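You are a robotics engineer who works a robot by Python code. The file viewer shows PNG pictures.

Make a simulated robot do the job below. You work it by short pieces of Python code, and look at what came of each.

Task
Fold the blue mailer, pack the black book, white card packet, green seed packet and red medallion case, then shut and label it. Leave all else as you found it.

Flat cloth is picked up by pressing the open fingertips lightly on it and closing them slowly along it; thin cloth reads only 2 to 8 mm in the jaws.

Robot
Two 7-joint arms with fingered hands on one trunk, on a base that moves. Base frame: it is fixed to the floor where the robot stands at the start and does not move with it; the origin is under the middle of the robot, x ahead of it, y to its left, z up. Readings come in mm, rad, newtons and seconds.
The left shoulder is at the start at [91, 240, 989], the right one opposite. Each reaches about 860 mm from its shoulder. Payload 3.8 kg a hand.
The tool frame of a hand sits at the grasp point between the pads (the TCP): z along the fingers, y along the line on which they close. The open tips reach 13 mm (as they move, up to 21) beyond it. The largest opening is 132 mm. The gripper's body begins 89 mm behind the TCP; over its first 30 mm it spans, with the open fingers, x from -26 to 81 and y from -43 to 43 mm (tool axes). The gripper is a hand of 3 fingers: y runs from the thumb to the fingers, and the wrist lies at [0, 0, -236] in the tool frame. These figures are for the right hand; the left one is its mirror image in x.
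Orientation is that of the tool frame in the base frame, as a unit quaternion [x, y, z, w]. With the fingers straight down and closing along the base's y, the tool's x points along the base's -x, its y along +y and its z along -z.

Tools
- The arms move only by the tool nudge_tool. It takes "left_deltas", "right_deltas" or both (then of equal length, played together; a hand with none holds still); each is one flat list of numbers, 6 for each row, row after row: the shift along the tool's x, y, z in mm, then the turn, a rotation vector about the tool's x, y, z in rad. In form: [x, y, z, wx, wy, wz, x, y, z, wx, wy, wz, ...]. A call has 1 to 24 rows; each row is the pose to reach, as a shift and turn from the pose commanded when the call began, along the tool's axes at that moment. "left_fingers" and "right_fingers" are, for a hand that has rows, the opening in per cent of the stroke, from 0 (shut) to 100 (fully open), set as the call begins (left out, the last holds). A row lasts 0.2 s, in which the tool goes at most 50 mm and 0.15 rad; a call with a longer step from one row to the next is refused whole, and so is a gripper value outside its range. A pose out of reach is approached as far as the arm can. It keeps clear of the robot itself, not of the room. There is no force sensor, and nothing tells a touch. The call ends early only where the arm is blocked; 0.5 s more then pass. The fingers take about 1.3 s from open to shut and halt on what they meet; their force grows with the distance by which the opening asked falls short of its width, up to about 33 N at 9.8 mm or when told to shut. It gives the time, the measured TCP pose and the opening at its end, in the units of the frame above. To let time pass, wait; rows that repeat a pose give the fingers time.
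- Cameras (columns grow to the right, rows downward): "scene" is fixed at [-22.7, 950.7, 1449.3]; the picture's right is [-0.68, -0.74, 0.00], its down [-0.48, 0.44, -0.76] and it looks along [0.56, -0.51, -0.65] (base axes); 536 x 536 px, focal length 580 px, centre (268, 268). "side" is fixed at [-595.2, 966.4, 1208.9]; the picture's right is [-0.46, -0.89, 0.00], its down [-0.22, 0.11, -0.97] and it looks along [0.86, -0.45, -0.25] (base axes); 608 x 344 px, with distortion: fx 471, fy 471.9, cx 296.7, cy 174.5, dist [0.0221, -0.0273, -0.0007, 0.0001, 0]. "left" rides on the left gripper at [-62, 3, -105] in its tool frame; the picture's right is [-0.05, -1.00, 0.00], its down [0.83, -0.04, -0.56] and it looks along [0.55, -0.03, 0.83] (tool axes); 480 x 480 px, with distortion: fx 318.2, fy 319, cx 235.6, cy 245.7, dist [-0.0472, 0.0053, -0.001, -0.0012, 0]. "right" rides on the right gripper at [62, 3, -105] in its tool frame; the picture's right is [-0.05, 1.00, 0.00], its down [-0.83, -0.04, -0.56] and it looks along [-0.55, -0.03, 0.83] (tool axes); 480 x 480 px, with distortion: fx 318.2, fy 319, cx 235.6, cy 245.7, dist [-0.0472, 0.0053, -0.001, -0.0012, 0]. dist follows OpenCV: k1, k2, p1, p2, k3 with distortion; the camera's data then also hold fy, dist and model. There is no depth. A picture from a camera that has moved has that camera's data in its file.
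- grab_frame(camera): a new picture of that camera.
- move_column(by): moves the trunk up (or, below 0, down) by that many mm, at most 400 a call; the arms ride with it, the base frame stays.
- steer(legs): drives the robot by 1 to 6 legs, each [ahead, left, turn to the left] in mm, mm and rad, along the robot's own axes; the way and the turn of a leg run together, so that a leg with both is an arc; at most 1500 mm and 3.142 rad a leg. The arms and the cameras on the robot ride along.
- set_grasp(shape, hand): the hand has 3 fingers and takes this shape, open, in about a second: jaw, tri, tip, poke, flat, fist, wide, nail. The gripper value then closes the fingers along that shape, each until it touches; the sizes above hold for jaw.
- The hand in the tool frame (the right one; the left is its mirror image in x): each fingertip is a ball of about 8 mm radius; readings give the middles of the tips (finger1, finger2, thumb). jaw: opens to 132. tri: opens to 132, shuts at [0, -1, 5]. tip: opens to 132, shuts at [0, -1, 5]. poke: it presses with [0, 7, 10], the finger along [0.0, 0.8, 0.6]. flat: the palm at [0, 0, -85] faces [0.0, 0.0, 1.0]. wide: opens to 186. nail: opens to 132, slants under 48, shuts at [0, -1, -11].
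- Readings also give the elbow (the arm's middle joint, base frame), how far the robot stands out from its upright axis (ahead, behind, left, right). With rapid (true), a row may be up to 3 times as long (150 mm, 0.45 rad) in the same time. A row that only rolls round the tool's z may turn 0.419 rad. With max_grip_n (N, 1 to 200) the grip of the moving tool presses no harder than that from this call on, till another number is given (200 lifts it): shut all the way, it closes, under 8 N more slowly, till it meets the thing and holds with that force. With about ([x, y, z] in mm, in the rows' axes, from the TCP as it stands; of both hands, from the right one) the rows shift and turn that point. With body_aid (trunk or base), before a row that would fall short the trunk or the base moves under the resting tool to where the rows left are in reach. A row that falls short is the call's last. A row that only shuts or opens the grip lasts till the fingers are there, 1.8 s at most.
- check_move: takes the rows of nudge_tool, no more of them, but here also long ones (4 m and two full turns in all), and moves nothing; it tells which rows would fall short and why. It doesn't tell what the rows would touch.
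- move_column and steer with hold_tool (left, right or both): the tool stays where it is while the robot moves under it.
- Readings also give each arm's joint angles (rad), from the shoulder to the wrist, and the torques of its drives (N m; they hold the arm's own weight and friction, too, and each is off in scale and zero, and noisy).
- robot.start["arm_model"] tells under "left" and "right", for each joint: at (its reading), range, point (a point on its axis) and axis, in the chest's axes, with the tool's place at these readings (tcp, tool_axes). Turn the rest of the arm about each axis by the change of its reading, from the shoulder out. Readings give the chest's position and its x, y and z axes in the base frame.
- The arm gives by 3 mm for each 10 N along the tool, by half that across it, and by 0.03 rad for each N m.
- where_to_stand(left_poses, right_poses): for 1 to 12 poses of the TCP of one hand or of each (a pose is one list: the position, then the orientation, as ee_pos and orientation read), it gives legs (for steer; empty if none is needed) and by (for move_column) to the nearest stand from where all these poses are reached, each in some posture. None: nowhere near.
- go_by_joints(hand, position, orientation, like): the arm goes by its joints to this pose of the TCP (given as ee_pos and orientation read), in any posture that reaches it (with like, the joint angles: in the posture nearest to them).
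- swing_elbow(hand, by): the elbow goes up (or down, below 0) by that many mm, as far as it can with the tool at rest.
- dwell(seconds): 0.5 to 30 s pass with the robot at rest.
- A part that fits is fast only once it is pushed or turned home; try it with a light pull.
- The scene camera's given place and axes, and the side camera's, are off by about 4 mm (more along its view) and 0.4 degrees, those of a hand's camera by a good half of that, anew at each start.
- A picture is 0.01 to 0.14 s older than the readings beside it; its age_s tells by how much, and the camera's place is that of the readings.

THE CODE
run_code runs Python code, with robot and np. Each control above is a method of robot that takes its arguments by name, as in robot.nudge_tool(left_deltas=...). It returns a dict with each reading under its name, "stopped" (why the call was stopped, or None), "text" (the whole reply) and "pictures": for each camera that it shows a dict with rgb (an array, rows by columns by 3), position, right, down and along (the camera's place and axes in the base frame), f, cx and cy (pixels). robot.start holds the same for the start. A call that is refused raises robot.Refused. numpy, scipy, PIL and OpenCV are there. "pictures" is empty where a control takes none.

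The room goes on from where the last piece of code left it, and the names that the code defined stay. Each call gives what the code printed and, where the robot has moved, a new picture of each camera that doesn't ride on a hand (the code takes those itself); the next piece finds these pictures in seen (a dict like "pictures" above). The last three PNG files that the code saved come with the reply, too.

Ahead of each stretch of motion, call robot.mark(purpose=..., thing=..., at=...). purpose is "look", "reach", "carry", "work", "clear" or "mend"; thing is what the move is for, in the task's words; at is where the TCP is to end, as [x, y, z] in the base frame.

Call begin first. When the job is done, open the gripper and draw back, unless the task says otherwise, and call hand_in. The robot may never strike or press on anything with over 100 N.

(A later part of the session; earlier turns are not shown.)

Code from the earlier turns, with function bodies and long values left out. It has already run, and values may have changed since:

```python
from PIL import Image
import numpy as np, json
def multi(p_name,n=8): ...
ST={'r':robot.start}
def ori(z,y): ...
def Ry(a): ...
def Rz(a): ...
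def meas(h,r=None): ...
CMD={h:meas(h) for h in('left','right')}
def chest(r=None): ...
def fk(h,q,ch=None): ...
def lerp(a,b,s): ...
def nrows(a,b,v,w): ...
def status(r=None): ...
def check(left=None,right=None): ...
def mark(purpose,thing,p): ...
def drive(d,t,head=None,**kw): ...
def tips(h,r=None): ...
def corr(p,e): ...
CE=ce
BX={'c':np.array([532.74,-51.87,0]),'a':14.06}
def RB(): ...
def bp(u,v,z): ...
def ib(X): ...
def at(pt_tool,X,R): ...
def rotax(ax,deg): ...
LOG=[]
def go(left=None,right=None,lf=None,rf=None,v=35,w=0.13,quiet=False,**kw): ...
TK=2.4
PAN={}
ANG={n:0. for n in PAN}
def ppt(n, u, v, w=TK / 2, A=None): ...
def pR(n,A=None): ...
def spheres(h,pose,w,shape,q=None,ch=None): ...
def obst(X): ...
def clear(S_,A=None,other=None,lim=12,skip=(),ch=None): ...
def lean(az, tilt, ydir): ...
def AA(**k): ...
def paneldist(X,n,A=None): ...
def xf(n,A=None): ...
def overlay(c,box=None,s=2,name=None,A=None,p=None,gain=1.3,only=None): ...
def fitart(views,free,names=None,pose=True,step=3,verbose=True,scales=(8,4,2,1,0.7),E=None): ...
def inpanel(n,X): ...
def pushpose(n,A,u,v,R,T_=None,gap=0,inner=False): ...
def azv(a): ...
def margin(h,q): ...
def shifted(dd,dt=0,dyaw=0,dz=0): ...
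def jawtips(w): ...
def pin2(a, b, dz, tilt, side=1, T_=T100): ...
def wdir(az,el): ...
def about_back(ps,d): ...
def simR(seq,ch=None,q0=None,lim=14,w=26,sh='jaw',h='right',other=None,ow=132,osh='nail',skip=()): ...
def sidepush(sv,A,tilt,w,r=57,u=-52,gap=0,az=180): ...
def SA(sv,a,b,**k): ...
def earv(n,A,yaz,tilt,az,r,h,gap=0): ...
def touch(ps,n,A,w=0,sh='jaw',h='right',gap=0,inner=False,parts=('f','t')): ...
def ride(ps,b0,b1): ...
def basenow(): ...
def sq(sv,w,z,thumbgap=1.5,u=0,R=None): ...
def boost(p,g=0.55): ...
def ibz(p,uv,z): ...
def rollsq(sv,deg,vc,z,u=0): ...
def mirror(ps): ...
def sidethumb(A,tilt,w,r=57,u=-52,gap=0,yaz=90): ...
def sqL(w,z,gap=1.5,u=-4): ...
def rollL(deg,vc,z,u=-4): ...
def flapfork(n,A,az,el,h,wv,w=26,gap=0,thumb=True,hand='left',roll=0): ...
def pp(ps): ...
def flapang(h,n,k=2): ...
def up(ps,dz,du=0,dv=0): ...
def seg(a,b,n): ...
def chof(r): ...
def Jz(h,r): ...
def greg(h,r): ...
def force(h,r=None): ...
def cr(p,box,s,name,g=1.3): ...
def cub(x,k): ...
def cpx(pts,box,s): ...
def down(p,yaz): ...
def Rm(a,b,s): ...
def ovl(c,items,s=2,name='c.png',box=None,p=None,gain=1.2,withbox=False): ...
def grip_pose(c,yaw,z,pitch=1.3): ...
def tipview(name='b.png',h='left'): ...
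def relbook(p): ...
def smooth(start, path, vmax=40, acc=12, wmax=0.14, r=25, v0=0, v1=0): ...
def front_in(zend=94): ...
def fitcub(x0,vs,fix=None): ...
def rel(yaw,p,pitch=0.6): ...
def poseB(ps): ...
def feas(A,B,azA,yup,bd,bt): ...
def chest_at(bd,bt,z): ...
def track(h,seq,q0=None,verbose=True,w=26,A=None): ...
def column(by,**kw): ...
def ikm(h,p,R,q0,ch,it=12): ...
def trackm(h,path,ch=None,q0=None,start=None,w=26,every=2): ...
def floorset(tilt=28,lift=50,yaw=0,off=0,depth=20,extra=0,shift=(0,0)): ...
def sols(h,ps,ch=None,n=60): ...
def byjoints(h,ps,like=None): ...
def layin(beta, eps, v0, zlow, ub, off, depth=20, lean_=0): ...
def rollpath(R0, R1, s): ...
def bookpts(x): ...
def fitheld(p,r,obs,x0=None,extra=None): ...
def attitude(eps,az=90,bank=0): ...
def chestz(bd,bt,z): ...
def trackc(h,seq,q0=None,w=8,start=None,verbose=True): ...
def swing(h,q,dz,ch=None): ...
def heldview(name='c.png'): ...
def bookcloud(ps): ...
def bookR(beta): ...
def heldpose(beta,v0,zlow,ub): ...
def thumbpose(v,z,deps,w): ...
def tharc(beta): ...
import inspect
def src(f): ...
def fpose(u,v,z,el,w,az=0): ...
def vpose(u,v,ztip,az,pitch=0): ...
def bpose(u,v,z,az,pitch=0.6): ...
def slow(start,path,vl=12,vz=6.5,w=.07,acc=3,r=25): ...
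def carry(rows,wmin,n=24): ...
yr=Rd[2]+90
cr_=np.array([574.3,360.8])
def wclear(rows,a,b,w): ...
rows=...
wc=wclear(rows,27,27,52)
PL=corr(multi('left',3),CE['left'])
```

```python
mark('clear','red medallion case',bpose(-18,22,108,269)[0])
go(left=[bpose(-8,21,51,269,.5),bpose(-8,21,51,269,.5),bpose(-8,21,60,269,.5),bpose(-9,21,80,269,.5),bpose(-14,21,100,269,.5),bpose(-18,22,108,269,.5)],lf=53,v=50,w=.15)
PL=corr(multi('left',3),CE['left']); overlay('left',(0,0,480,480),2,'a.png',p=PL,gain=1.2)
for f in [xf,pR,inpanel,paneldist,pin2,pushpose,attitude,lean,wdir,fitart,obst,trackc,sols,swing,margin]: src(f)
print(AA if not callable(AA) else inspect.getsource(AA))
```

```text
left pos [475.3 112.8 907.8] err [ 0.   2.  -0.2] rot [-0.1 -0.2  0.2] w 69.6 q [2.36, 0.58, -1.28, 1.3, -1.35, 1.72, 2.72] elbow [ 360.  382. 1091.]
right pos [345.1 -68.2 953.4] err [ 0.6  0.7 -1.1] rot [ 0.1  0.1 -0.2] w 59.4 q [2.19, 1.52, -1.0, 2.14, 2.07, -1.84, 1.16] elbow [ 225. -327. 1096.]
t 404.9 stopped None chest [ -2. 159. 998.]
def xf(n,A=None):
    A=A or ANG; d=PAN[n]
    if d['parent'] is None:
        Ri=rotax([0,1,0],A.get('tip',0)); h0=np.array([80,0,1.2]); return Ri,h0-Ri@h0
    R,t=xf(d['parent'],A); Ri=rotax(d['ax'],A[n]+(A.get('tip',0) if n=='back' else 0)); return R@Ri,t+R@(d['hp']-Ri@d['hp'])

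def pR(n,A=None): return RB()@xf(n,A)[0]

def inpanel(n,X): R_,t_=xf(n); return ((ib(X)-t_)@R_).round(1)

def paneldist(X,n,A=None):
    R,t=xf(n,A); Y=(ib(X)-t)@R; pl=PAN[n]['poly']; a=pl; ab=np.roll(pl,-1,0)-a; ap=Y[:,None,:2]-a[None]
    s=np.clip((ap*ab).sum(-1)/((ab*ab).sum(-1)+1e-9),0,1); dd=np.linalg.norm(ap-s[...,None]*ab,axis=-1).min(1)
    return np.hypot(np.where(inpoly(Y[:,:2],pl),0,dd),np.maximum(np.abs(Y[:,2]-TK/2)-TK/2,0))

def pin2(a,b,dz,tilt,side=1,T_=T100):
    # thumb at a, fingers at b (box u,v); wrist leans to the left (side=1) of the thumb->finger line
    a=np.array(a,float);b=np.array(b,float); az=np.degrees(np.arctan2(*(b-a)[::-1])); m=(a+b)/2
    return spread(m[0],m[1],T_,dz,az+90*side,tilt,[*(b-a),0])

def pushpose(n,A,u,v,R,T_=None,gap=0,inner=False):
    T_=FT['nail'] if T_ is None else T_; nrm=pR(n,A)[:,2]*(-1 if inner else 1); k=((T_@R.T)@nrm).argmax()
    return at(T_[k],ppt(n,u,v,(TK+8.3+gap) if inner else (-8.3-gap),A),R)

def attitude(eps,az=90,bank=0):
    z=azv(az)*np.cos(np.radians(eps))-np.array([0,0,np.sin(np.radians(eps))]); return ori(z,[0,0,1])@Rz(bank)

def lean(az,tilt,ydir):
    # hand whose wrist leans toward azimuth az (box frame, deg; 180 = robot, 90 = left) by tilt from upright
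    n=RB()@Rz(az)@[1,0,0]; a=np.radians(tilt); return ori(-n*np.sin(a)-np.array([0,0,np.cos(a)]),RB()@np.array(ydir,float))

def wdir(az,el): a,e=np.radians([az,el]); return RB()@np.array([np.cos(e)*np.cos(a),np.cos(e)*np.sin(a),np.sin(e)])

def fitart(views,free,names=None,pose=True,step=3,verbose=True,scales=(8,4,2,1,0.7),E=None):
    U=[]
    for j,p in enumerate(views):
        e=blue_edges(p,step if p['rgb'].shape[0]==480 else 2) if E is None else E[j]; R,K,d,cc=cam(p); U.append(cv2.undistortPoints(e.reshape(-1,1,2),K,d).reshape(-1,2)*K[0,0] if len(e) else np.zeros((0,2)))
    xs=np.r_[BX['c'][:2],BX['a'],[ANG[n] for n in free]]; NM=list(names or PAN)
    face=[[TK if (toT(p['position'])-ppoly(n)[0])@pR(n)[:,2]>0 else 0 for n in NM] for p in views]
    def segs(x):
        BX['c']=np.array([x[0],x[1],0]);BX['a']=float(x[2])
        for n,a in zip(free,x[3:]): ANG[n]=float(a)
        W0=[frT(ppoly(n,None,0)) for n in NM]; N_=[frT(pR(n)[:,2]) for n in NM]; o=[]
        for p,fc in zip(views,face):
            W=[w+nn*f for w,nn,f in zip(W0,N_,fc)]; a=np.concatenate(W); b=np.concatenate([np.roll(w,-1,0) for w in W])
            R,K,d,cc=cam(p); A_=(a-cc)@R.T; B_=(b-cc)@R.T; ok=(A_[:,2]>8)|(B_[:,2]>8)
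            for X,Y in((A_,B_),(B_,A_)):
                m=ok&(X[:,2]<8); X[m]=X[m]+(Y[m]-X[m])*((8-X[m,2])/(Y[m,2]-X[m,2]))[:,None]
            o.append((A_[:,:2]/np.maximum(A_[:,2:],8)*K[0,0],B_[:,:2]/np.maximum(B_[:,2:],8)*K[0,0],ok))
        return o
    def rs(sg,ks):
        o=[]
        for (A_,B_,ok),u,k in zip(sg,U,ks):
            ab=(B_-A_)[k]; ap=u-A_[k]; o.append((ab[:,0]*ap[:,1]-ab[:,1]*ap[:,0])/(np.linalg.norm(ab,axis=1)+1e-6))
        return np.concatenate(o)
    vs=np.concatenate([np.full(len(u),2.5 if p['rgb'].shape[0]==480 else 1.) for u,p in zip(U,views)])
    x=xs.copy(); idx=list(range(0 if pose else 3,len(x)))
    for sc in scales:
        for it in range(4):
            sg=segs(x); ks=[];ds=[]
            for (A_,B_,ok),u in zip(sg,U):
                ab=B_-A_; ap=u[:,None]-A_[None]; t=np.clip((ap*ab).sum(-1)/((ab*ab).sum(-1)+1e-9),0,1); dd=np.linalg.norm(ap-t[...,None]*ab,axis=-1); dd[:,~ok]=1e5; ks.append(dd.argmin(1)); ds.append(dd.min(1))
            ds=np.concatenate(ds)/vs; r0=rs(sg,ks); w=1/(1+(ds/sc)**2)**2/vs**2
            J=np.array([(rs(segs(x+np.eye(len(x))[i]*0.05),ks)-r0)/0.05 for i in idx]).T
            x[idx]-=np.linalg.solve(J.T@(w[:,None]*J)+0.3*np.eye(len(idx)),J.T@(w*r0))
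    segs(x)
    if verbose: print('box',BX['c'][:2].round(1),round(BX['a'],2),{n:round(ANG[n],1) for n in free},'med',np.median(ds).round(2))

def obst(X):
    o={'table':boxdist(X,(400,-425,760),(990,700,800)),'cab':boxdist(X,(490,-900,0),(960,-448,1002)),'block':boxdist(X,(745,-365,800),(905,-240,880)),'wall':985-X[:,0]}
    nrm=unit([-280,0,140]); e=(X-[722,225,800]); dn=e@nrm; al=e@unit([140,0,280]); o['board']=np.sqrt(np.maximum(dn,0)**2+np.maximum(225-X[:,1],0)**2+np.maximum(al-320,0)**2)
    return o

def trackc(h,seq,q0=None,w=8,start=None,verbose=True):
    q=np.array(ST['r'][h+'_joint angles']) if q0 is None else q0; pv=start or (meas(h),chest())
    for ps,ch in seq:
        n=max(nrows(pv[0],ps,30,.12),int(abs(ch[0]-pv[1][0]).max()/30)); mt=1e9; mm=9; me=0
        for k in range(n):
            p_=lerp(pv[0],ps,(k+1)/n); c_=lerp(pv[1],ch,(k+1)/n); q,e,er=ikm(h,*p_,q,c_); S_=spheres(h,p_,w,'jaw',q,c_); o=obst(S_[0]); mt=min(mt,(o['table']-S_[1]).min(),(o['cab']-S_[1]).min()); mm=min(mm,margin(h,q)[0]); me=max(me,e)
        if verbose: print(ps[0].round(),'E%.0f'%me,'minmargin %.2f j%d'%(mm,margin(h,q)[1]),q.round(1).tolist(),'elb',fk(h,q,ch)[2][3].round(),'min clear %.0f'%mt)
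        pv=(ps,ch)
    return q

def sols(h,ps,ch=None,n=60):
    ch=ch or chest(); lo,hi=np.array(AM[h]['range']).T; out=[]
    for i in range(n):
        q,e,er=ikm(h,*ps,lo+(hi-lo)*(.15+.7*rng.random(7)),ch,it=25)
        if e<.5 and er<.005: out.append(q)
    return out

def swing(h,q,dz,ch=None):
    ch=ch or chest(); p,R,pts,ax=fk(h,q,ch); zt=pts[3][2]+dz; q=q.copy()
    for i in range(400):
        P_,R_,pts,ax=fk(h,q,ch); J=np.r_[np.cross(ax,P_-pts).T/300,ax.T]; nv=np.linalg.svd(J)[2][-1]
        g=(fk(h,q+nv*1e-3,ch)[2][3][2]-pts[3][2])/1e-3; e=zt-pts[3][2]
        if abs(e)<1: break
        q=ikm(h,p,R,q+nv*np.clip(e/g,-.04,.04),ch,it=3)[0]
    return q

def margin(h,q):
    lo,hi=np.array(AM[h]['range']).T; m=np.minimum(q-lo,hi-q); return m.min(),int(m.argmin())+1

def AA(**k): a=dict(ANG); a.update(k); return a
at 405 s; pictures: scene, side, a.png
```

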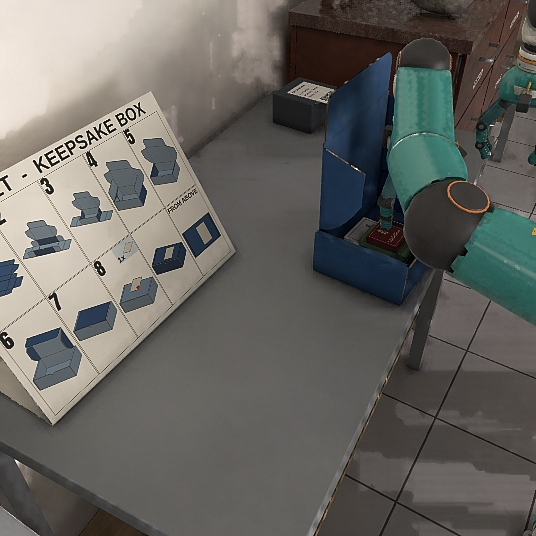

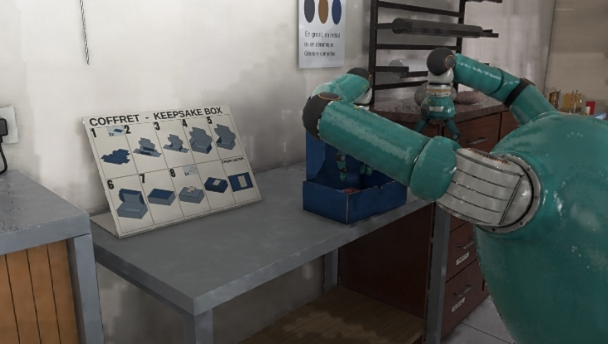

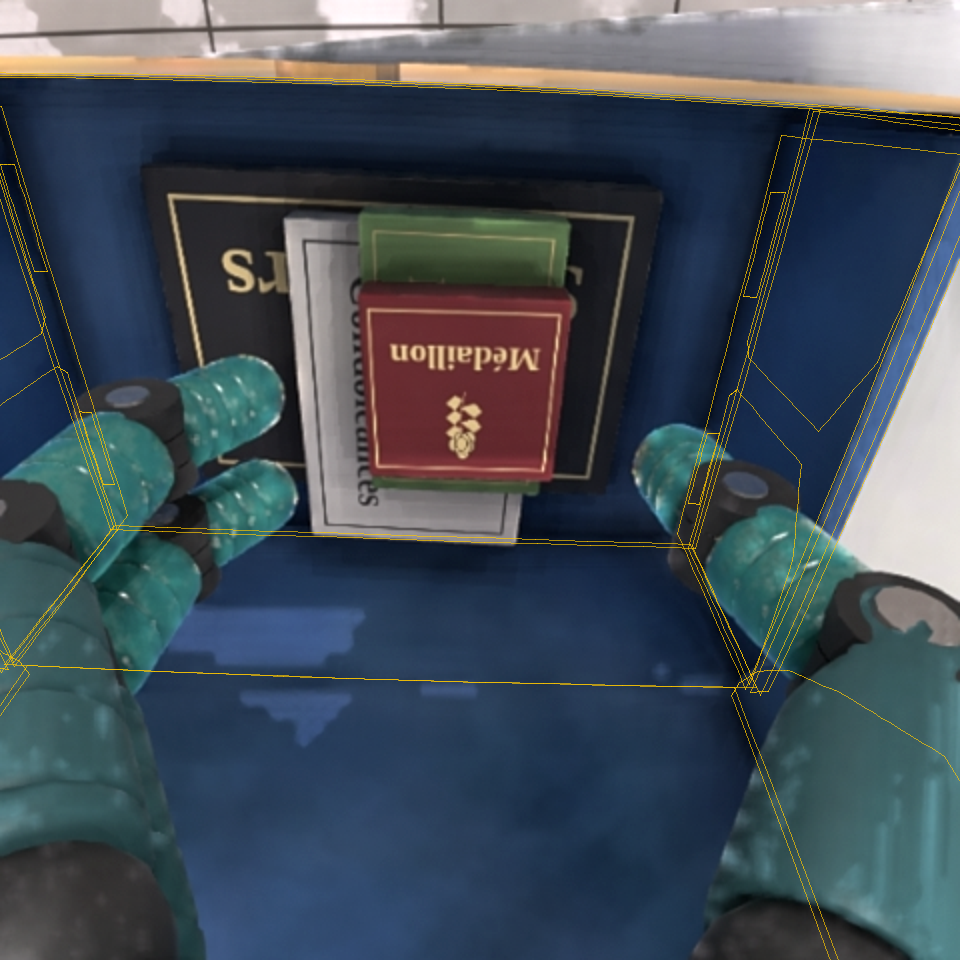

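```python
def LA(phi,th,**k): return AA(lid=phi+90-ANG['back'],tuck=th,**k)
def RBt(tilt,az=0): return RB()@Rz(az)@ori([np.sin(np.radians(tilt)),0,-np.cos(np.radians(tilt))],[1,0,0.001*0+ (1 if tilt>0 else 0)*np.tan(np.radians(min(tilt,89)))])
def pinchB(phi,th,tilt,s=55,v=0): return at([0,0,4.5],ppt('tuck',310+s,v,TK/2,LA(phi,th)),RBt(tilt))
def fingB(phi,th,tilt,s,w=32,v=0,gap=-1): return at(jawtips(w)[:2].mean(0),ppt('tuck',310+s,v,-8-gap,LA(phi,th)),RBt(tilt))
def RA(leanL=8,az=262): return rotax(RB()@[1.,0,0],-leanL)@ori([0,0,-1],RB()@azv(az))
def lidA(phi,a=80,v=25,gap=-1,R=None):
    R=RA() if R is None else R; A=LA(phi,100); return touch((ppt('lid',156.3+a,v,0,A),R),'lid',A,w=0,h='left',gap=gap)
print(RBt(30).round(2),RA().round(2))
def tipuz(phi,th):
    A=LA(phi,th); return ib(ppt('tuck',381.5,0,0,A)).round(1)[[0,2]],ib(ppt('tuck',381.5,0,TK,A)).round(1)[[0,2]]
print('front top inner',ib(ppt('front',-156.3,50,TK)).round(1),'outer',ib(ppt('front',-156.3,50,0)).round(1))
print('innerL top',ib(ppt('innerL',60,206,0)).round(1),ib(ppt('innerL',60,206,TK)).round(1),'spine',ib(ppt('spineL',60,203,0)).round(1))
for th in (100,104,108,112):
    print(th,[(phi,tipuz(phi,th)[0].tolist()) for phi in (56,60,62,64,68,72)])
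WL=(bp(-10,235,150),RA(8,255))
preB=(pinchB(-1.5,0,30)[0]+np.array([-8,0,38]),RBt(30))
seqB=[(preB,LA(-1.5,0),40),(pinchB(-1.5,0,30),LA(-1.5,0),2),(pinchB(4,25,42),LA(4,25),2),(pinchB(5,60,58),LA(5,60),2),(pinchB(5,90,72),LA(5,90),2),(fingB(6,95,70,54),LA(6,95),32),(fingB(20,100,62,50),LA(20,100),32),(fingB(32,103,55,47),LA(32,103),32),(fingB(46,106,46,44),LA(46,106),32),(fingB(60,108,38,41),LA(60,108),32),(fingB(72,104,34,39),LA(72,104),32)]
simR(seqB,lim=10,h='right',other=WL,ow=0,osh='jaw')
q=trackm('right',[(bp(-90,-120,260),RBt(20,5))]+[s[0] for s in seqB],every=99)
```

```text
[[ 0.1   0.86  0.5 ]
 [ 0.99 -0.09 -0.05]
 [ 0.    0.5  -0.87]] [[ 0.97 -0.24 -0.01]
 [-0.24 -0.96 -0.14]
 [ 0.02  0.14 -0.99]]
front top inner [-79.5  50.   77.5] outer [-81.9  50.   77.5]
innerL top [ 60. 116.  79.] [ 60.  118.4  78.9] spine [ 60.  120.2  80. ]
100 [(56, [-79.4, 98.6]), (60, [-80.5, 87.6]), (62, [-80.7, 82.0]), (64, [-80.8, 76.5]), (68, [-80.3, 65.4]), (72, [-79.1, 54.3])]
104 [(56, [-74.8, 96.6]), (60, [-75.7, 85.9]), (62, [-75.9, 80.6]), (64, [-76.0, 75.2]), (68, [-75.4, 64.4]), (72, [-74.1, 53.7])]
108 [(56, [-70.1, 95.0]), (60, [-70.9, 84.6]), (62, [-71.1, 79.4]), (64, [-71.1, 74.2]), (68, [-70.5, 63.8]), (72, [-69.1, 53.5])]
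112 [(56, [-65.2, 93.7]), (60, [-66.0, 83.7]), (62, [-66.1, 78.7]), (64, [-66.1, 73.6]), (68, [-65.5, 63.6]), (72, [-64.2, 53.6])]
0 ok m0.18 j6 q7 1.0 elb [ 311. -131. 1184.] cab 349 []
1 ok m0.22 j6 q7 1.1 elb [ 322. -142. 1162.] cab 326 ['f2-tuck -3']
2 ok m0.19 j6 q7 1.4 elb [ 319. -174. 1148.] cab 296 ['t2-tuck -0']
3 ok m0.11 j6 q7 1.6 elb [ 328. -185. 1119.] cab 272 ['f2-tuck -0']
4 ok m0.02 j6 q7 1.7 elb [ 342. -181. 1081.] cab 257 ['t2-tuck -1']
5 ok m0.02 j6 q7 1.8 elb [ 341. -179. 1086.] cab 260 ['f2-tuck -1']
6 ok m0.02 j6 q7 1.9 elb [ 339. -172. 1102.] cab 272 ['f2-tuck -1']
7 ok m0.02 j6 q7 1.9 elb [ 341. -168. 1099.] cab 273 ['f2-tuck -1']
8 ok m0.06 j6 q7 2.0 elb [ 344. -169. 1090.] cab 269 ['f2-tuck -1']
9 ok m0.11 j6 q7 2.0 elb [ 346. -173. 1076.] cab 261 ['f2-tuck -2']
10 ok m0.15 j6 q7 2.0 elb [ 349. -174. 1060.] cab 256 ['f2-front 1', 'f1-lid 5', 'f2-tuck -2']
[ 389.  -23. 1060.] ok m0.10 j6 [2.5, 1.4, -1.0, 2.0, 1.9, -1.9, 1.3] elb [ 250. -282. 1147.] tab 242
[ 564.   79. 1128.] ok m0.11 j6 [2.6, 0.8, -1.1, 1.2, 1.4, -1.9, 1.0] elb [ 321. -126. 1169.] tab 305
[ 572.   79. 1090.] ok m0.14 j6 [2.5, 0.8, -1.1, 1.3, 1.4, -1.9, 1.1] elb [ 332. -137. 1145.] tab 267
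[ 529.   83. 1082.] ok m0.15 j6 [2.4, 0.9, -1.1, 1.7, 1.3, -1.9, 1.3] elb [ 325. -171. 1139.] tab 256
[ 502.   86. 1056.] ok m0.15 j6 [2.4, 1.0, -1.1, 2.1, 1.0, -1.9, 1.6] elb [ 323. -188. 1130.] tab 226
[ 497.   86. 1027.] ok m0.12 j6 [2.4, 1.0, -1.4, 2.3, 0.7, -1.9, 1.8] elb [ 327. -184. 1124.] tab 182
[ 486.   88. 1007.] ok m0.11 j6 [2.4, 1.0, -1.4, 2.3, 0.8, -1.9, 1.9] elb [ 329. -180. 1122.] tab 164
[454.  91. 985.] ok m0.09 j6 [2.4, 0.9, -1.3, 2.4, 1.0, -1.9, 1.9] elb [ 330. -174. 1126.] tab 150
[431.  93. 963.] ok m0.09 j6 [2.4, 0.9, -1.3, 2.4, 1.1, -1.9, 2.0] elb [ 333. -170. 1121.] tab 135
[411.  95. 935.] ok m0.11 j6 [2.3, 0.9, -1.2, 2.4, 1.2, -1.9, 2.0] elb [ 339. -171. 1105.] tab 108
[398.  96. 905.] ok m0.13 j6 [2.2, 0.9, -1.2, 2.4, 1.3, -1.9, 2.0] elb [ 345. -173. 1080.] tab 81
[390.  97. 877.] ok m0.14 j6 [2.2, 0.9, -1.2, 2.4, 1.3, -1.9, 2.0] elb [ 349. -174. 1058.] tab 58
at 405 s; pictures: none, as the robot has not moved
```

```python
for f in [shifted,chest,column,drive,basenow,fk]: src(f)
seenz=set()
for r,_ in LOG:
    x,y,hd=r['robot x, y, heading']; c=np.array(r['chest position']); rel_=Rz(-np.degrees(hd))@(c-[x,y,0]); k=round(c[2]/15)
    if k not in seenz: seenz.add(k); print(rel_.round(),np.degrees(np.arcsin(r['chest axes'][0][2])).round(1),r['trunk travel left (down, up)'])
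```

```text
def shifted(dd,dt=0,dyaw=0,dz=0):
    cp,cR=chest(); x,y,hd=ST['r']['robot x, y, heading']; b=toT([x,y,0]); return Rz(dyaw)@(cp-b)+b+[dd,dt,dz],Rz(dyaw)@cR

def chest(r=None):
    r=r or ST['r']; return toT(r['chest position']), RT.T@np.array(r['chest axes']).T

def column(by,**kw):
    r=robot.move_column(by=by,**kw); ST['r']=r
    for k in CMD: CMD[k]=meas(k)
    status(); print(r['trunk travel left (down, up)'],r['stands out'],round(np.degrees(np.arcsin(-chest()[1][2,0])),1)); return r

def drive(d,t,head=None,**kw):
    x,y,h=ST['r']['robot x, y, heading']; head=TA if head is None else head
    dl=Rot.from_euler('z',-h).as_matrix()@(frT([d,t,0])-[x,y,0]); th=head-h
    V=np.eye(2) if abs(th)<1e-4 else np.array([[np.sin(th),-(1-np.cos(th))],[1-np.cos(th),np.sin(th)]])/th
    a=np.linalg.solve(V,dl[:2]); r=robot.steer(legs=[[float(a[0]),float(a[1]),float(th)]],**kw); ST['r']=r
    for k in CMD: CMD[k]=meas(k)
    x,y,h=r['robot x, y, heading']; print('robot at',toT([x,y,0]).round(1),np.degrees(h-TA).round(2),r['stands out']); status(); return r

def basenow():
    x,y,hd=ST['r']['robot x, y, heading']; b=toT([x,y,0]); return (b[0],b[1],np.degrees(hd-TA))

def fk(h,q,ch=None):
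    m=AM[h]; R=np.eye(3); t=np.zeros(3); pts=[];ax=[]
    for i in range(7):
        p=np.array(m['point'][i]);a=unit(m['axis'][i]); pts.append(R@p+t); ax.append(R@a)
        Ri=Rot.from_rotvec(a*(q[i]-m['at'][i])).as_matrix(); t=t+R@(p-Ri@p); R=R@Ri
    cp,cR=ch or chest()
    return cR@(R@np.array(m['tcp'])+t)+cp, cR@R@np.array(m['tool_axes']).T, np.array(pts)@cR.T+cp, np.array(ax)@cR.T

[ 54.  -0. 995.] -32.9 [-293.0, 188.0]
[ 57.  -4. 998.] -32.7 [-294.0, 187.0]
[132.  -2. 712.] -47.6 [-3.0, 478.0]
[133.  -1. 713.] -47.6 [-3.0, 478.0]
at 405 s; pictures: none, as the robot has not moved
```

```python
def chAt(dz,dd=0,dt=0):
    cp,cR=chest(); return cp+[dd-0.33*dz,dt,dz],Ry(-0.055*dz)@cR
seqA=[(WL,LA(5,90),0),(up(lidA(32),25,10),LA(32,103),0),(lidA(32),LA(32,103),0),(lidA(46),LA(46,106),0),(lidA(60),LA(60,108),0),(lidA(72),LA(72,104),0),(lidA(90),LA(90,90),0)]
def evalp(h,path,ch):
    q=np.array(ST['r'][h+'_joint angles']); pv=meas(h); pv=(pv[0]+ch[0]-chest()[0],pv[1]); q=ikm(h,*pv,q,ch)[0]; mm=(9,0); me=0
    for i,p in enumerate(path):
        n=nrows(pv,p,50,.2)
        for k in range(n):
            q,e,er=ikm(h,*lerp(pv,p,(k+1)/n),q,ch,it=8)
            if i>0: mm=min(mm,margin(h,q)); me=max(me,e)
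        pv=p
    return '%.2f j%d E%.0f'%(mm+(me,))
for dz in (0,60,110,160):
    for dd,dt in((0,0),(-45,0),(-45,-40),(-90,0)):
        ch=chAt(dz,dd,dt); print(dz,dd,dt,'R',evalp('right',[(bp(-90,-120,260),RBt(20,5))]+[s[0] for s in seqB],ch),'L',evalp('left',[bpose(-48,190,116,262)]+[s[0] for s in seqA],ch))
```

```text
0 0 0 R 0.09 j6 E0 L 0.19 j6 E0
0 -45 0 R 0.11 j6 E0 L 0.01 j3 E902
0 -45 -40 R 0.11 j6 E0 L 0.01 j3 E913
0 -90 0 R 0.12 j6 E0 L 0.01 j3 E1017
60 0 0 R 0.13 j4 E0 L 0.28 j6 E0
60 -45 0 R 0.18 j6 E0 L 0.01 j4 E230
60 -45 -40 R 0.18 j6 E0 L 0.26 j6 E36
60 -90 0 R 0.21 j6 E0 L 0.01 j4 E170
110 0 0 R 0.16 j6 E0 L 0.34 j6 E0
110 -45 0 R 0.23 j6 E0 L 0.01 j4 E242
110 -45 -40 R 0.22 j6 E0 L 0.01 j4 E266
110 -90 0 R 0.27 j6 E0 L 0.01 j1 E1012
160 0 0 R 0.19 j6 E0 L 0.18 j4 E2
160 -45 0 R 0.28 j6 E0 L 0.01 j4 E249
160 -45 -40 R 0.27 j6 E0 L 0.01 j4 E288
160 -90 0 R 0.34 j6 E0 L 0.01 j4 E330
at 405 s; pictures: none, as the robot has not moved
```

```python
p=meas('left')
for dz in (30,60,90): print(clear(spheres('left',(p[0]+[0,0,dz],p[1]),70,'jaw'),ANG,lim=30))
mark('reach','blue mailer',preB[0])
column(90)
print(ib(meas('left')[0]).round(),ib(meas('right')[0]).round())
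```

```text
['t0-flapL 27']
['t0-flapL 29']
[]
left pos [476.9 112.  996.4] err [0. 0. 0.] rot [0. 0. 0.] w 69.6 q [2.26, 0.53, -1.29, 1.2, -1.34, 1.71, 2.64] elbow [ 338.  376. 1181.]
right pos [ 345.8  -71.1 1043.5] err [0. 0. 0.] rot [0. 0. 0.] w 59.4 q [1.84, 1.36, -0.69, 2.06, 1.99, -2.0, 1.19] elbow [ 239. -316. 1145.]
t 406.6 stopped None chest [ -19.  160. 1082.]
[-383.0, 99.0] [581.0, 280.0, 303.0, 547.0] 26.0
[-17.  23. 196.] [-128. -172.  243.]
at 407 s; pictures: scene, side
```

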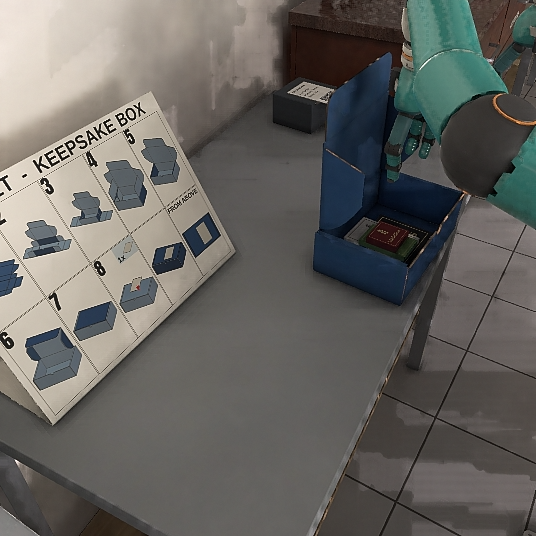

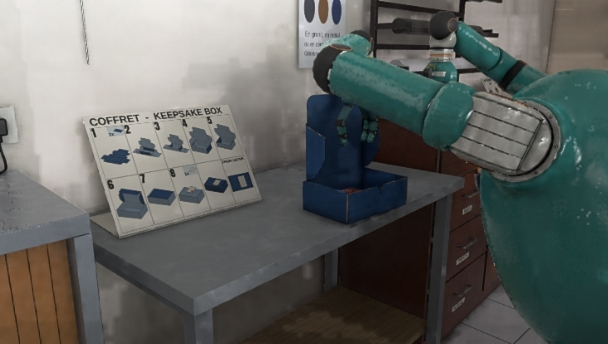

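```python
PS=corr(multi('scene',6),CE['scene']); PD=corr(multi('side',6),CE['side']); PL=corr(multi('left',3),CE['left']); PR=corr(multi('right',3),CE['right'])
sv=(dict(BX),dict(ANG))
fitart([PS,PD,PL],['front','back','lid','tuck','flapL','flapR'],scales=(2,1,0.7))
overlay('scene',(270,20,536,310),3.5,'a.png',p=PS); overlay('side',(280,70,440,240),6,'b.png',p=PD); overlay('left',(0,0,480,480),2,'c.png',p=PL)
```

```text
box [492.  87.] -5.76 {'front': 88.5, 'back': 91.6, 'lid': -2.7, 'tuck': -2.1, 'flapL': 91.2, 'flapR': 94.9} med 0.39
at 407 s; pictures: a.png, b.png, c.png
```

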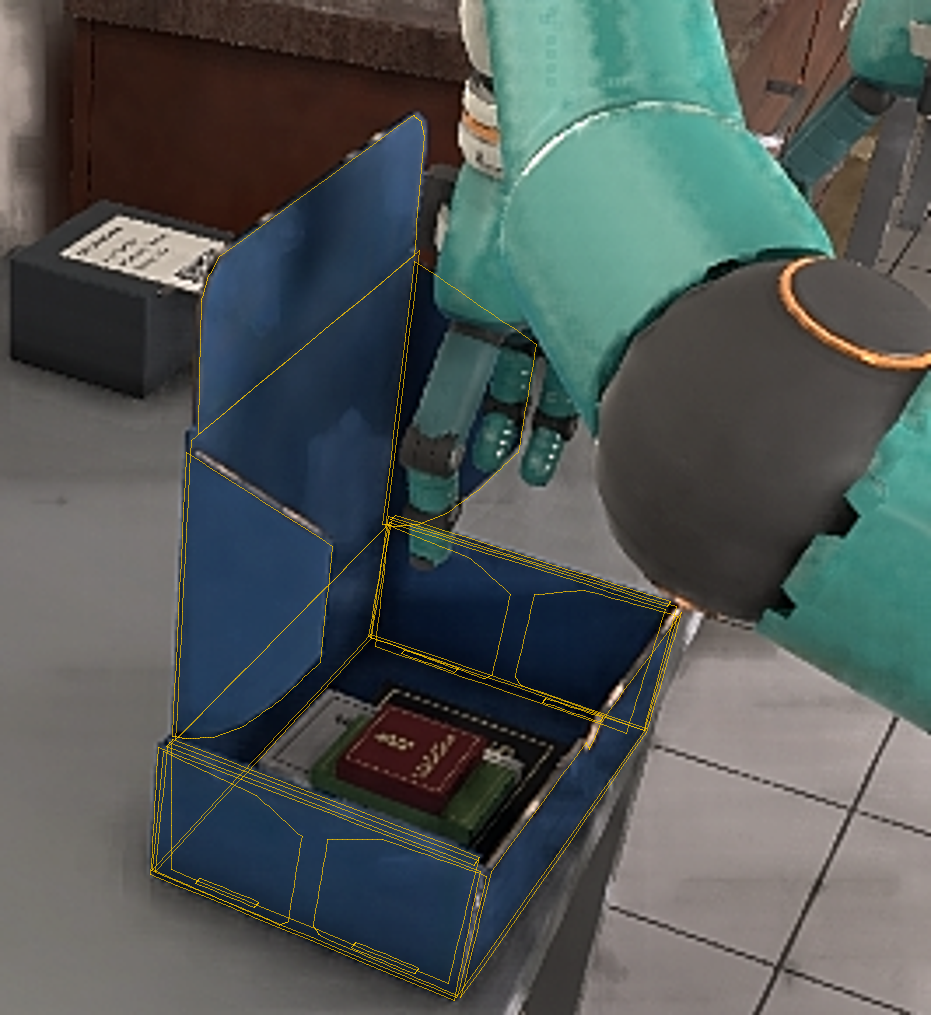

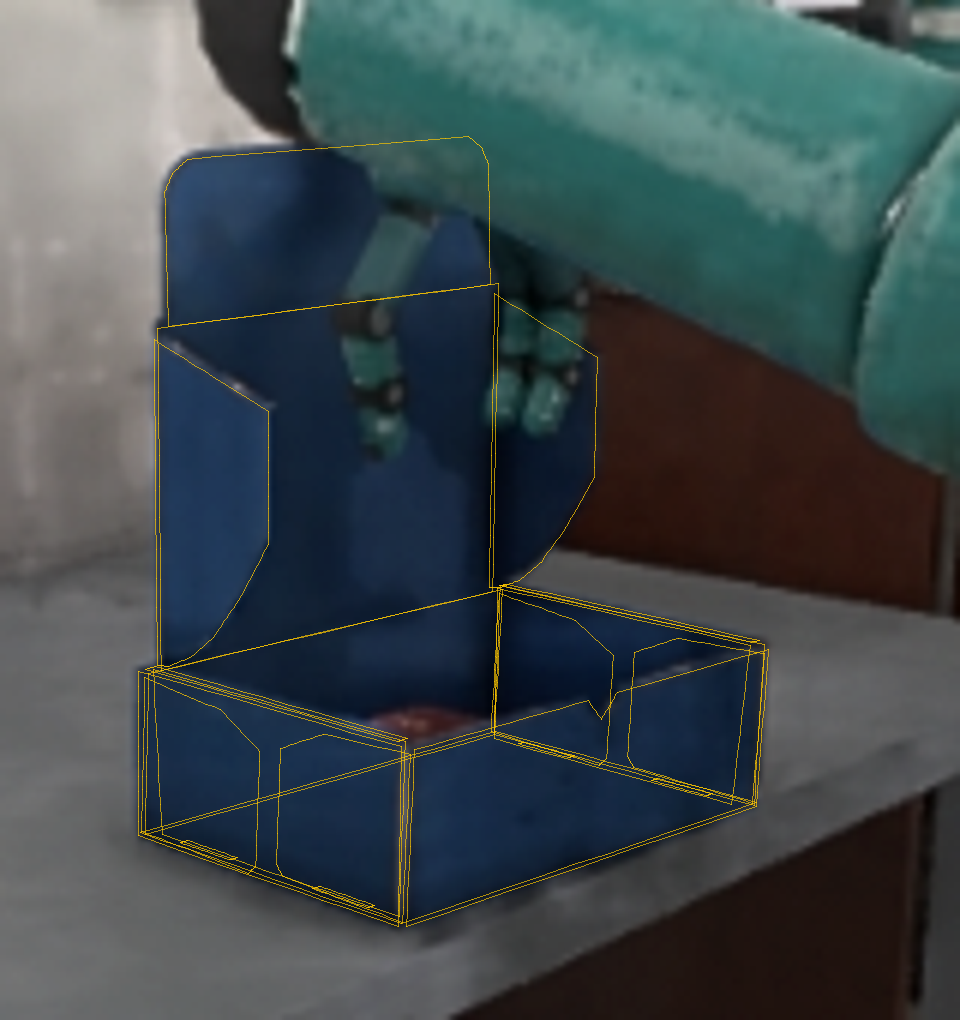

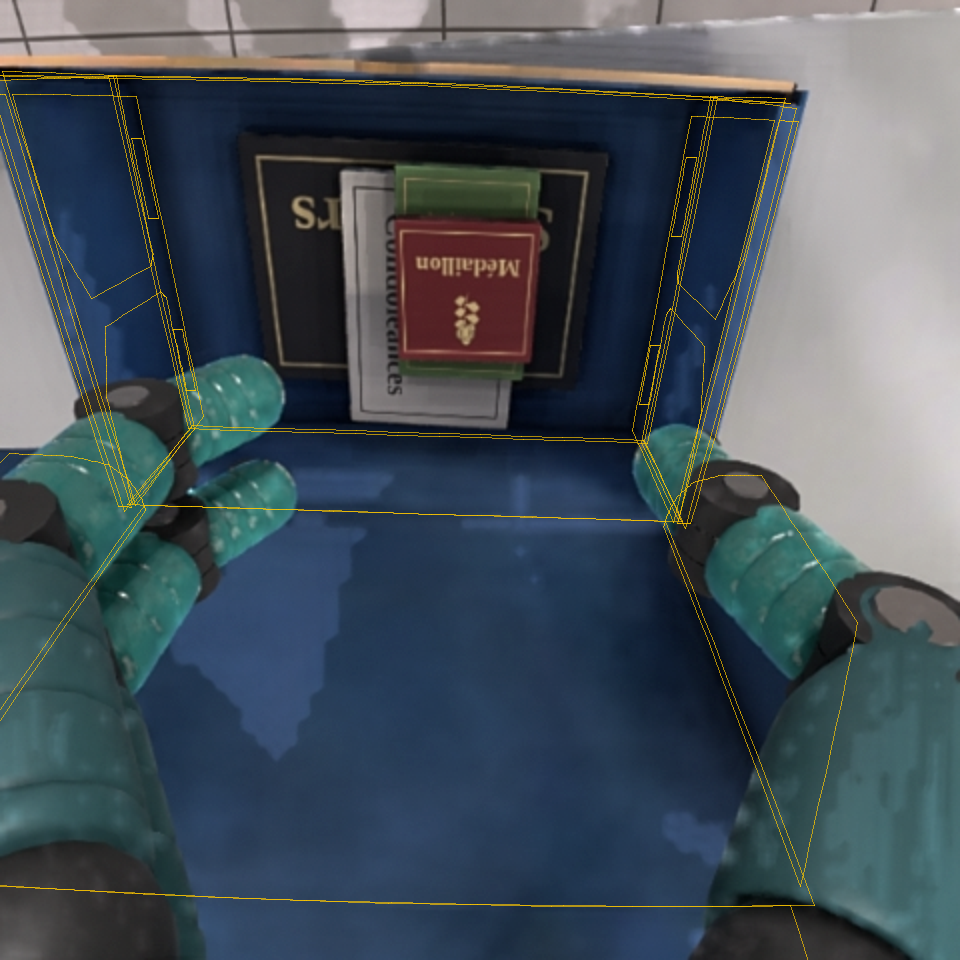

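```python
ANG['front']=89.3; ANG['tuck']=-1.5; phi0=ANG['back']+ANG['lid']-90; print(phi0)
WL=(bp(-15,255,150),RA(8,255))
pin0=pinchB(phi0,-1.5,30); preB=(pin0[0]+RB()@np.array([-6,0,36]),pin0[1])
ll=smooth(CMD['left'],[(bp(-50,70,192),RA(3,266)),(bp(-50,185,172),RA(6,260)),WL],vmax=44,acc=14,r=25)
rr=smooth(CMD['right'],[(bp(-85,-140,285),RBt(18,7)),(bp(20,-45,335),RBt(29,1)),(preB[0]+RB()@np.array([-12,-4,10]),preB[1]),preB],vmax=40,acc=12,r=25)
print(len(ll),len(rr))
def pad(a,b,da=0,db=0):
    a=[CMD['left']]*da+list(a); b=[CMD['right']]*db+list(b); n=max(len(a),len(b)); return a+[a[-1]]*(n-len(a)),b+[b[-1]]*(n-len(b))
def sim2(ll,rr,As,wl,wr,lim=12,qs=None):
    ch=chest(); ql,qr=qs or (np.array(ST['r']['left_joint angles']),np.array(ST['r']['right_joint angles']))
    for i,(a,b) in enumerate(zip(ll,rr)):
        A=As[i] if isinstance(As,list) else As
        ql,el,_=ikm('left',*a,ql,ch,it=20); qr,er,_=ikm('right',*b,qr,ch,it=20); SL=spheres('left',a,wl,'jaw',ql,ch); SR=spheres('right',b,wr,'jaw',qr,ch)
        d=(np.linalg.norm(SL[0][:,None]-SR[0][None],axis=-1)-SL[1][:,None]-SR[1][None]); i1,i2=np.unravel_index(d.argmin(),d.shape)
        print(i,'L E%.0f m%.2f j%d'%((el,)+margin('left',ql)),clear(SL,A,None,lim,(),ch),'R E%.0f m%.2f j%d'%((er,)+margin('right',qr)),clear(SR,A,None,lim,(),ch),'gap %.0f'%d.min(),SL[2][i1],SR[2][i2])
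    return ql,qr
ll,rr=pad(ll,rr)
qs=sim2(ll,rr,ANG,50,45,lim=20)
check(left=ll,right=rr);
```

```text
-1.0826875821655193
8 11
0 L E0 m0.30 j6 [] R E0 m0.01 j6 [] gap 118 f0 f1
1 L E0 m0.32 j6 [] R E0 m0.01 j6 [] gap 127 wrist cam
2 L E0 m0.32 j6 [] R E0 m0.02 j6 [] gap 147 wrist cam
3 L E0 m0.32 j6 [] R E0 m0.02 j6 [] gap 170 wrist cam
4 L E0 m0.32 j6 [] R E0 m0.02 j6 [] gap 187 wrist cam
5 L E0 m0.31 j6 [] R E0 m0.02 j6 [] gap 204 wrist cam
6 L E0 m0.32 j6 [] R E0 m0.02 j6 [] gap 207 wrist cam
7 L E0 m0.32 j6 [] R E0 m0.03 j6 [] gap 196 wrist cam
8 L E0 m0.32 j6 [] R E0 m0.04 j6 [] gap 173 wrist cam
9 L E0 m0.32 j6 [] R E0 m0.05 j6 [] gap 161 wrist cam
10 L E0 m0.32 j6 [] R E0 m0.05 j6 [] gap 157 wrist cam
every row is in reach
left fingertips at the last pose, as now bent (base frame): [[344.0, 448.0, 951.0], [368.0, 447.0, 952.0], [358.0, 534.0, 941.0]]
right fingertips at the last pose, as now bent (base frame): [[537.0, 287.0, 1141.0], [542.0, 263.0, 1141.0], [476.0, 259.0, 1104.0]]
at 407 s; pictures: scene, side
```

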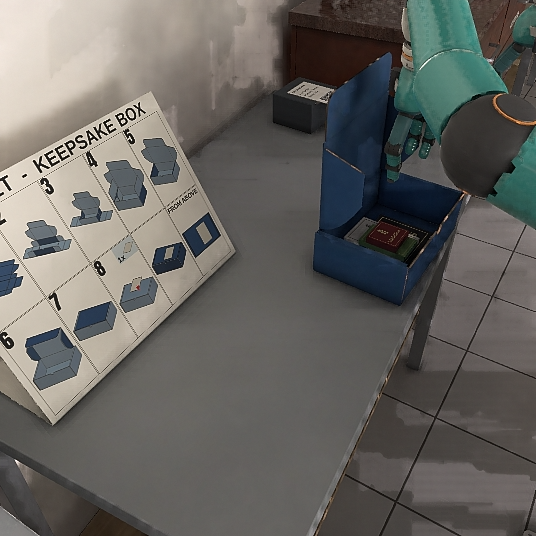

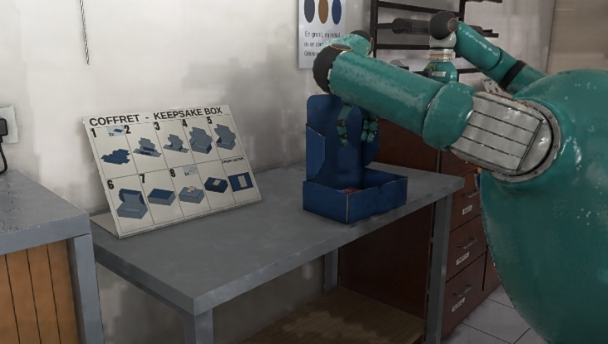

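```python
mark('reach','blue mailer',pin0[0])
go(left=ll,right=rr,lf=0,rf=32,v=50,w=.15)
PR=corr(multi('right',3),CE['right']); PS=corr(multi('scene',3),CE['scene'])
overlay('right',(0,0,480,480),2,'a.png',p=PR); overlay('scene',(270,0,536,310),3.3,'b.png',p=PS)
print([ib(x).round(1) for x in tips('right')])
```

```text
left pos [504.4 341.1 953.8] err [ 1.8 -1.1  3.8] rot [ 0.3 -0.2  0.2] w 0.0 q [1.97, 1.14, -1.19, 1.53, -1.33, 1.62, 2.08] elbow [ 289.  575. 1138.]
right pos [ 566.4   80.3 1127.3] err [-0.1  0.8  1.3] rot [0.1 0.1 0.1] w 42.5 q [2.34, 0.86, -1.18, 1.41, 1.42, -1.72, 1.14] elbow [ 314. -155. 1225.]
t 409.3 stopped None chest [ -18.  159. 1080.]
[array([102.7,  12.9, 337.7]), array([102.1, -11.4, 337. ]), array([ 50.5,   0.8, 309.2])]
at 410 s; pictures: scene, side, a.png, b.png
```

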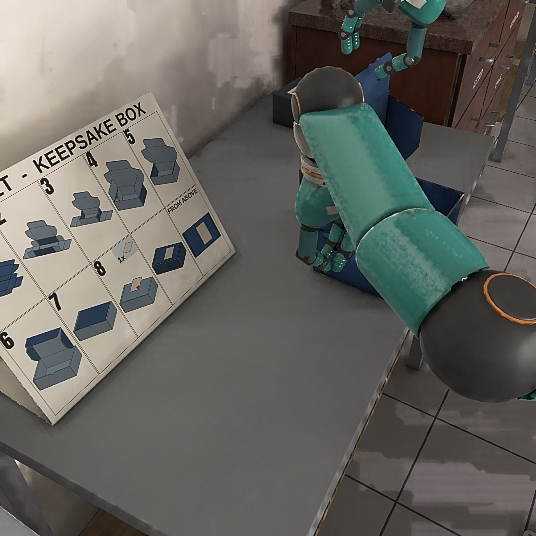

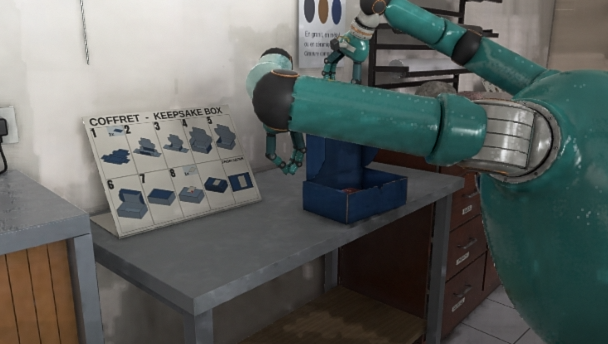

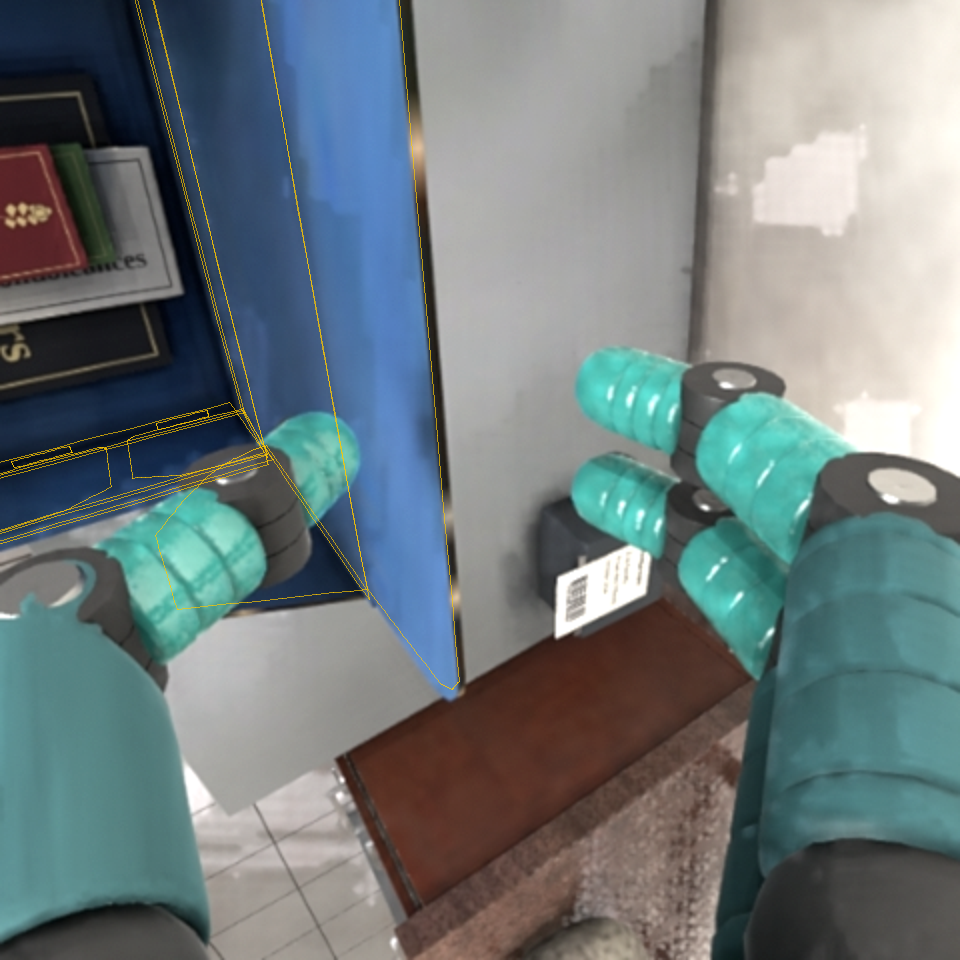

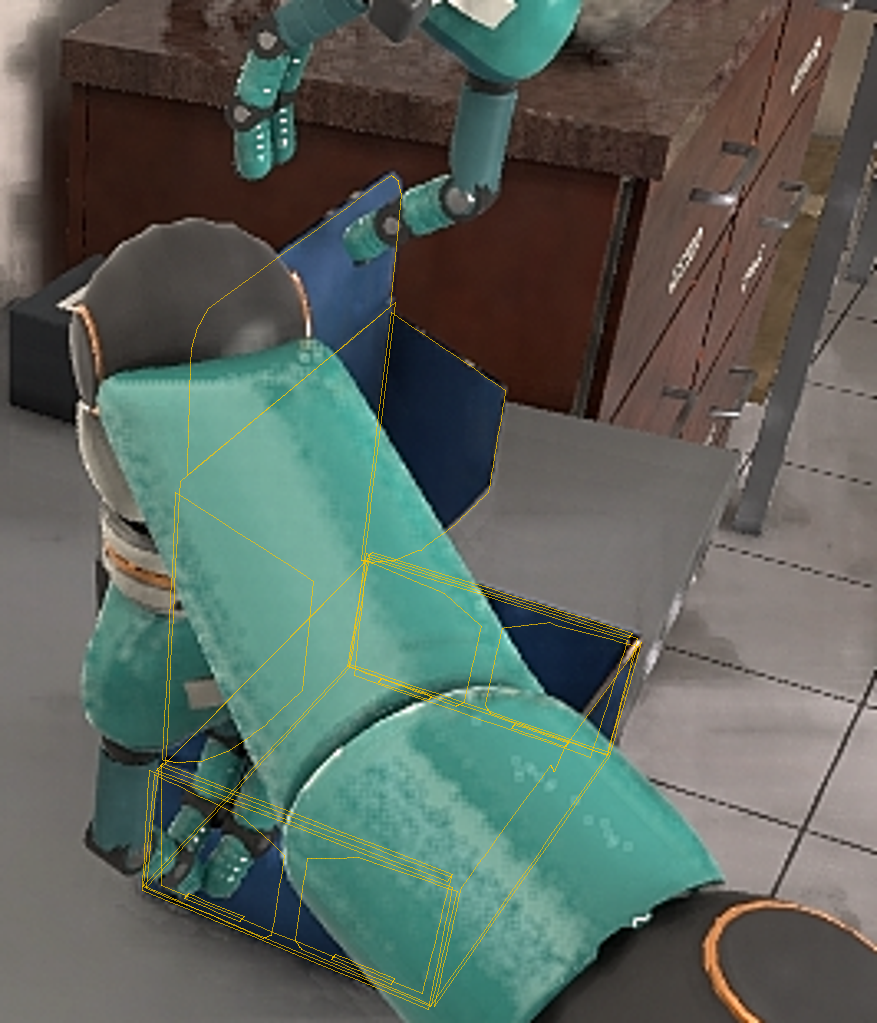

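```python
pin0=pinchB(phi0,-1.5,28,s=54)
rows=[lerp(CMD['right'],pin0,f) for f in (.3,.7,.92,1)]
print([clear(spheres('right',x,42,'jaw'),ANG,lim=12) for x in rows])
go(right=rows,v=50,w=.15,quiet=True)
go(right=[pin0]*3,rf=0,v=50,w=.15,max_grip_n=15)
def look(fit=('lid','tuck'),pose=False,A0=None,sc=(4,2,1,.7),left=False):
    global PR,PS,PD,PL
    if A0: ANG.update(A0)
    PR=corr(multi('right',3),CE['right']); PS=corr(multi('scene',4),CE['scene']); PD=corr(multi('side',4),CE['side']); PL=corr(multi('left',3),CE['left'])
    if fit: fitart([PR,PS,PD]+([PL] if left else []),list(fit),pose=pose,scales=sc)
    print('phi %.1f theta %.1f'%(ANG['back']+ANG['lid']-90,ANG['tuck']),'tip',tipuz(ANG['back']+ANG['lid']-90,ANG['tuck'])[0],'tips in tuck',[(inpanel('tuck',x)-[310,0,0]).round(1).tolist() for x in tips('right')],'F',force('right').round(1),force('left').round(1))
    overlay('right',(0,0,480,480),2,'a.png',p=PR)
    a=overlay('scene',(280,30,520,320),3,None,p=PS); b=overlay('side',(280,70,440,240),5,None,p=PD); im=Image.new('RGB',(a.width+b.width,max(a.height,b.height))); im.paste(a,(0,0)); im.paste(b,(a.width,0)); im.save('b.png')
    if left: overlay('left',(0,0,480,480),2,'c.png',p=PL)
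look()
```

```text
[[], [], [], []]
left pos [504.5 341.1 953.9] err [ 1.9 -1.1  3.9] rot [ 0.3 -0.2  0.2] w 0.0 q [1.97, 1.14, -1.19, 1.53, -1.33, 1.62, 2.08] elbow [ 289.  575. 1138.]
right pos [ 571.7   79.9 1089.5] err [-0.9  1.   0.4] rot [ 0.3 -0.   0. ] w 2.0 q [2.27, 0.86, -1.19, 1.44, 1.41, -1.68, 1.16] elbow [ 321. -156. 1204.]
t 413.6 stopped None chest [ -18.  160. 1080.]
box [492.  87.] -5.76 {'lid': -3.2, 'tuck': -1.7} med 0.56
phi -1.5 theta -1.7 tip [ 87.3 302.4] tips in tuck [[58.5, 12.3, -4.2], [58.5, -11.3, -3.8], [51.1, 1.1, 10.7]] F [-1.3 -0.5 -2. ] [-0.6 -1.1 -0.1]
at 414 s; pictures: scene, side, a.png, b.png
```

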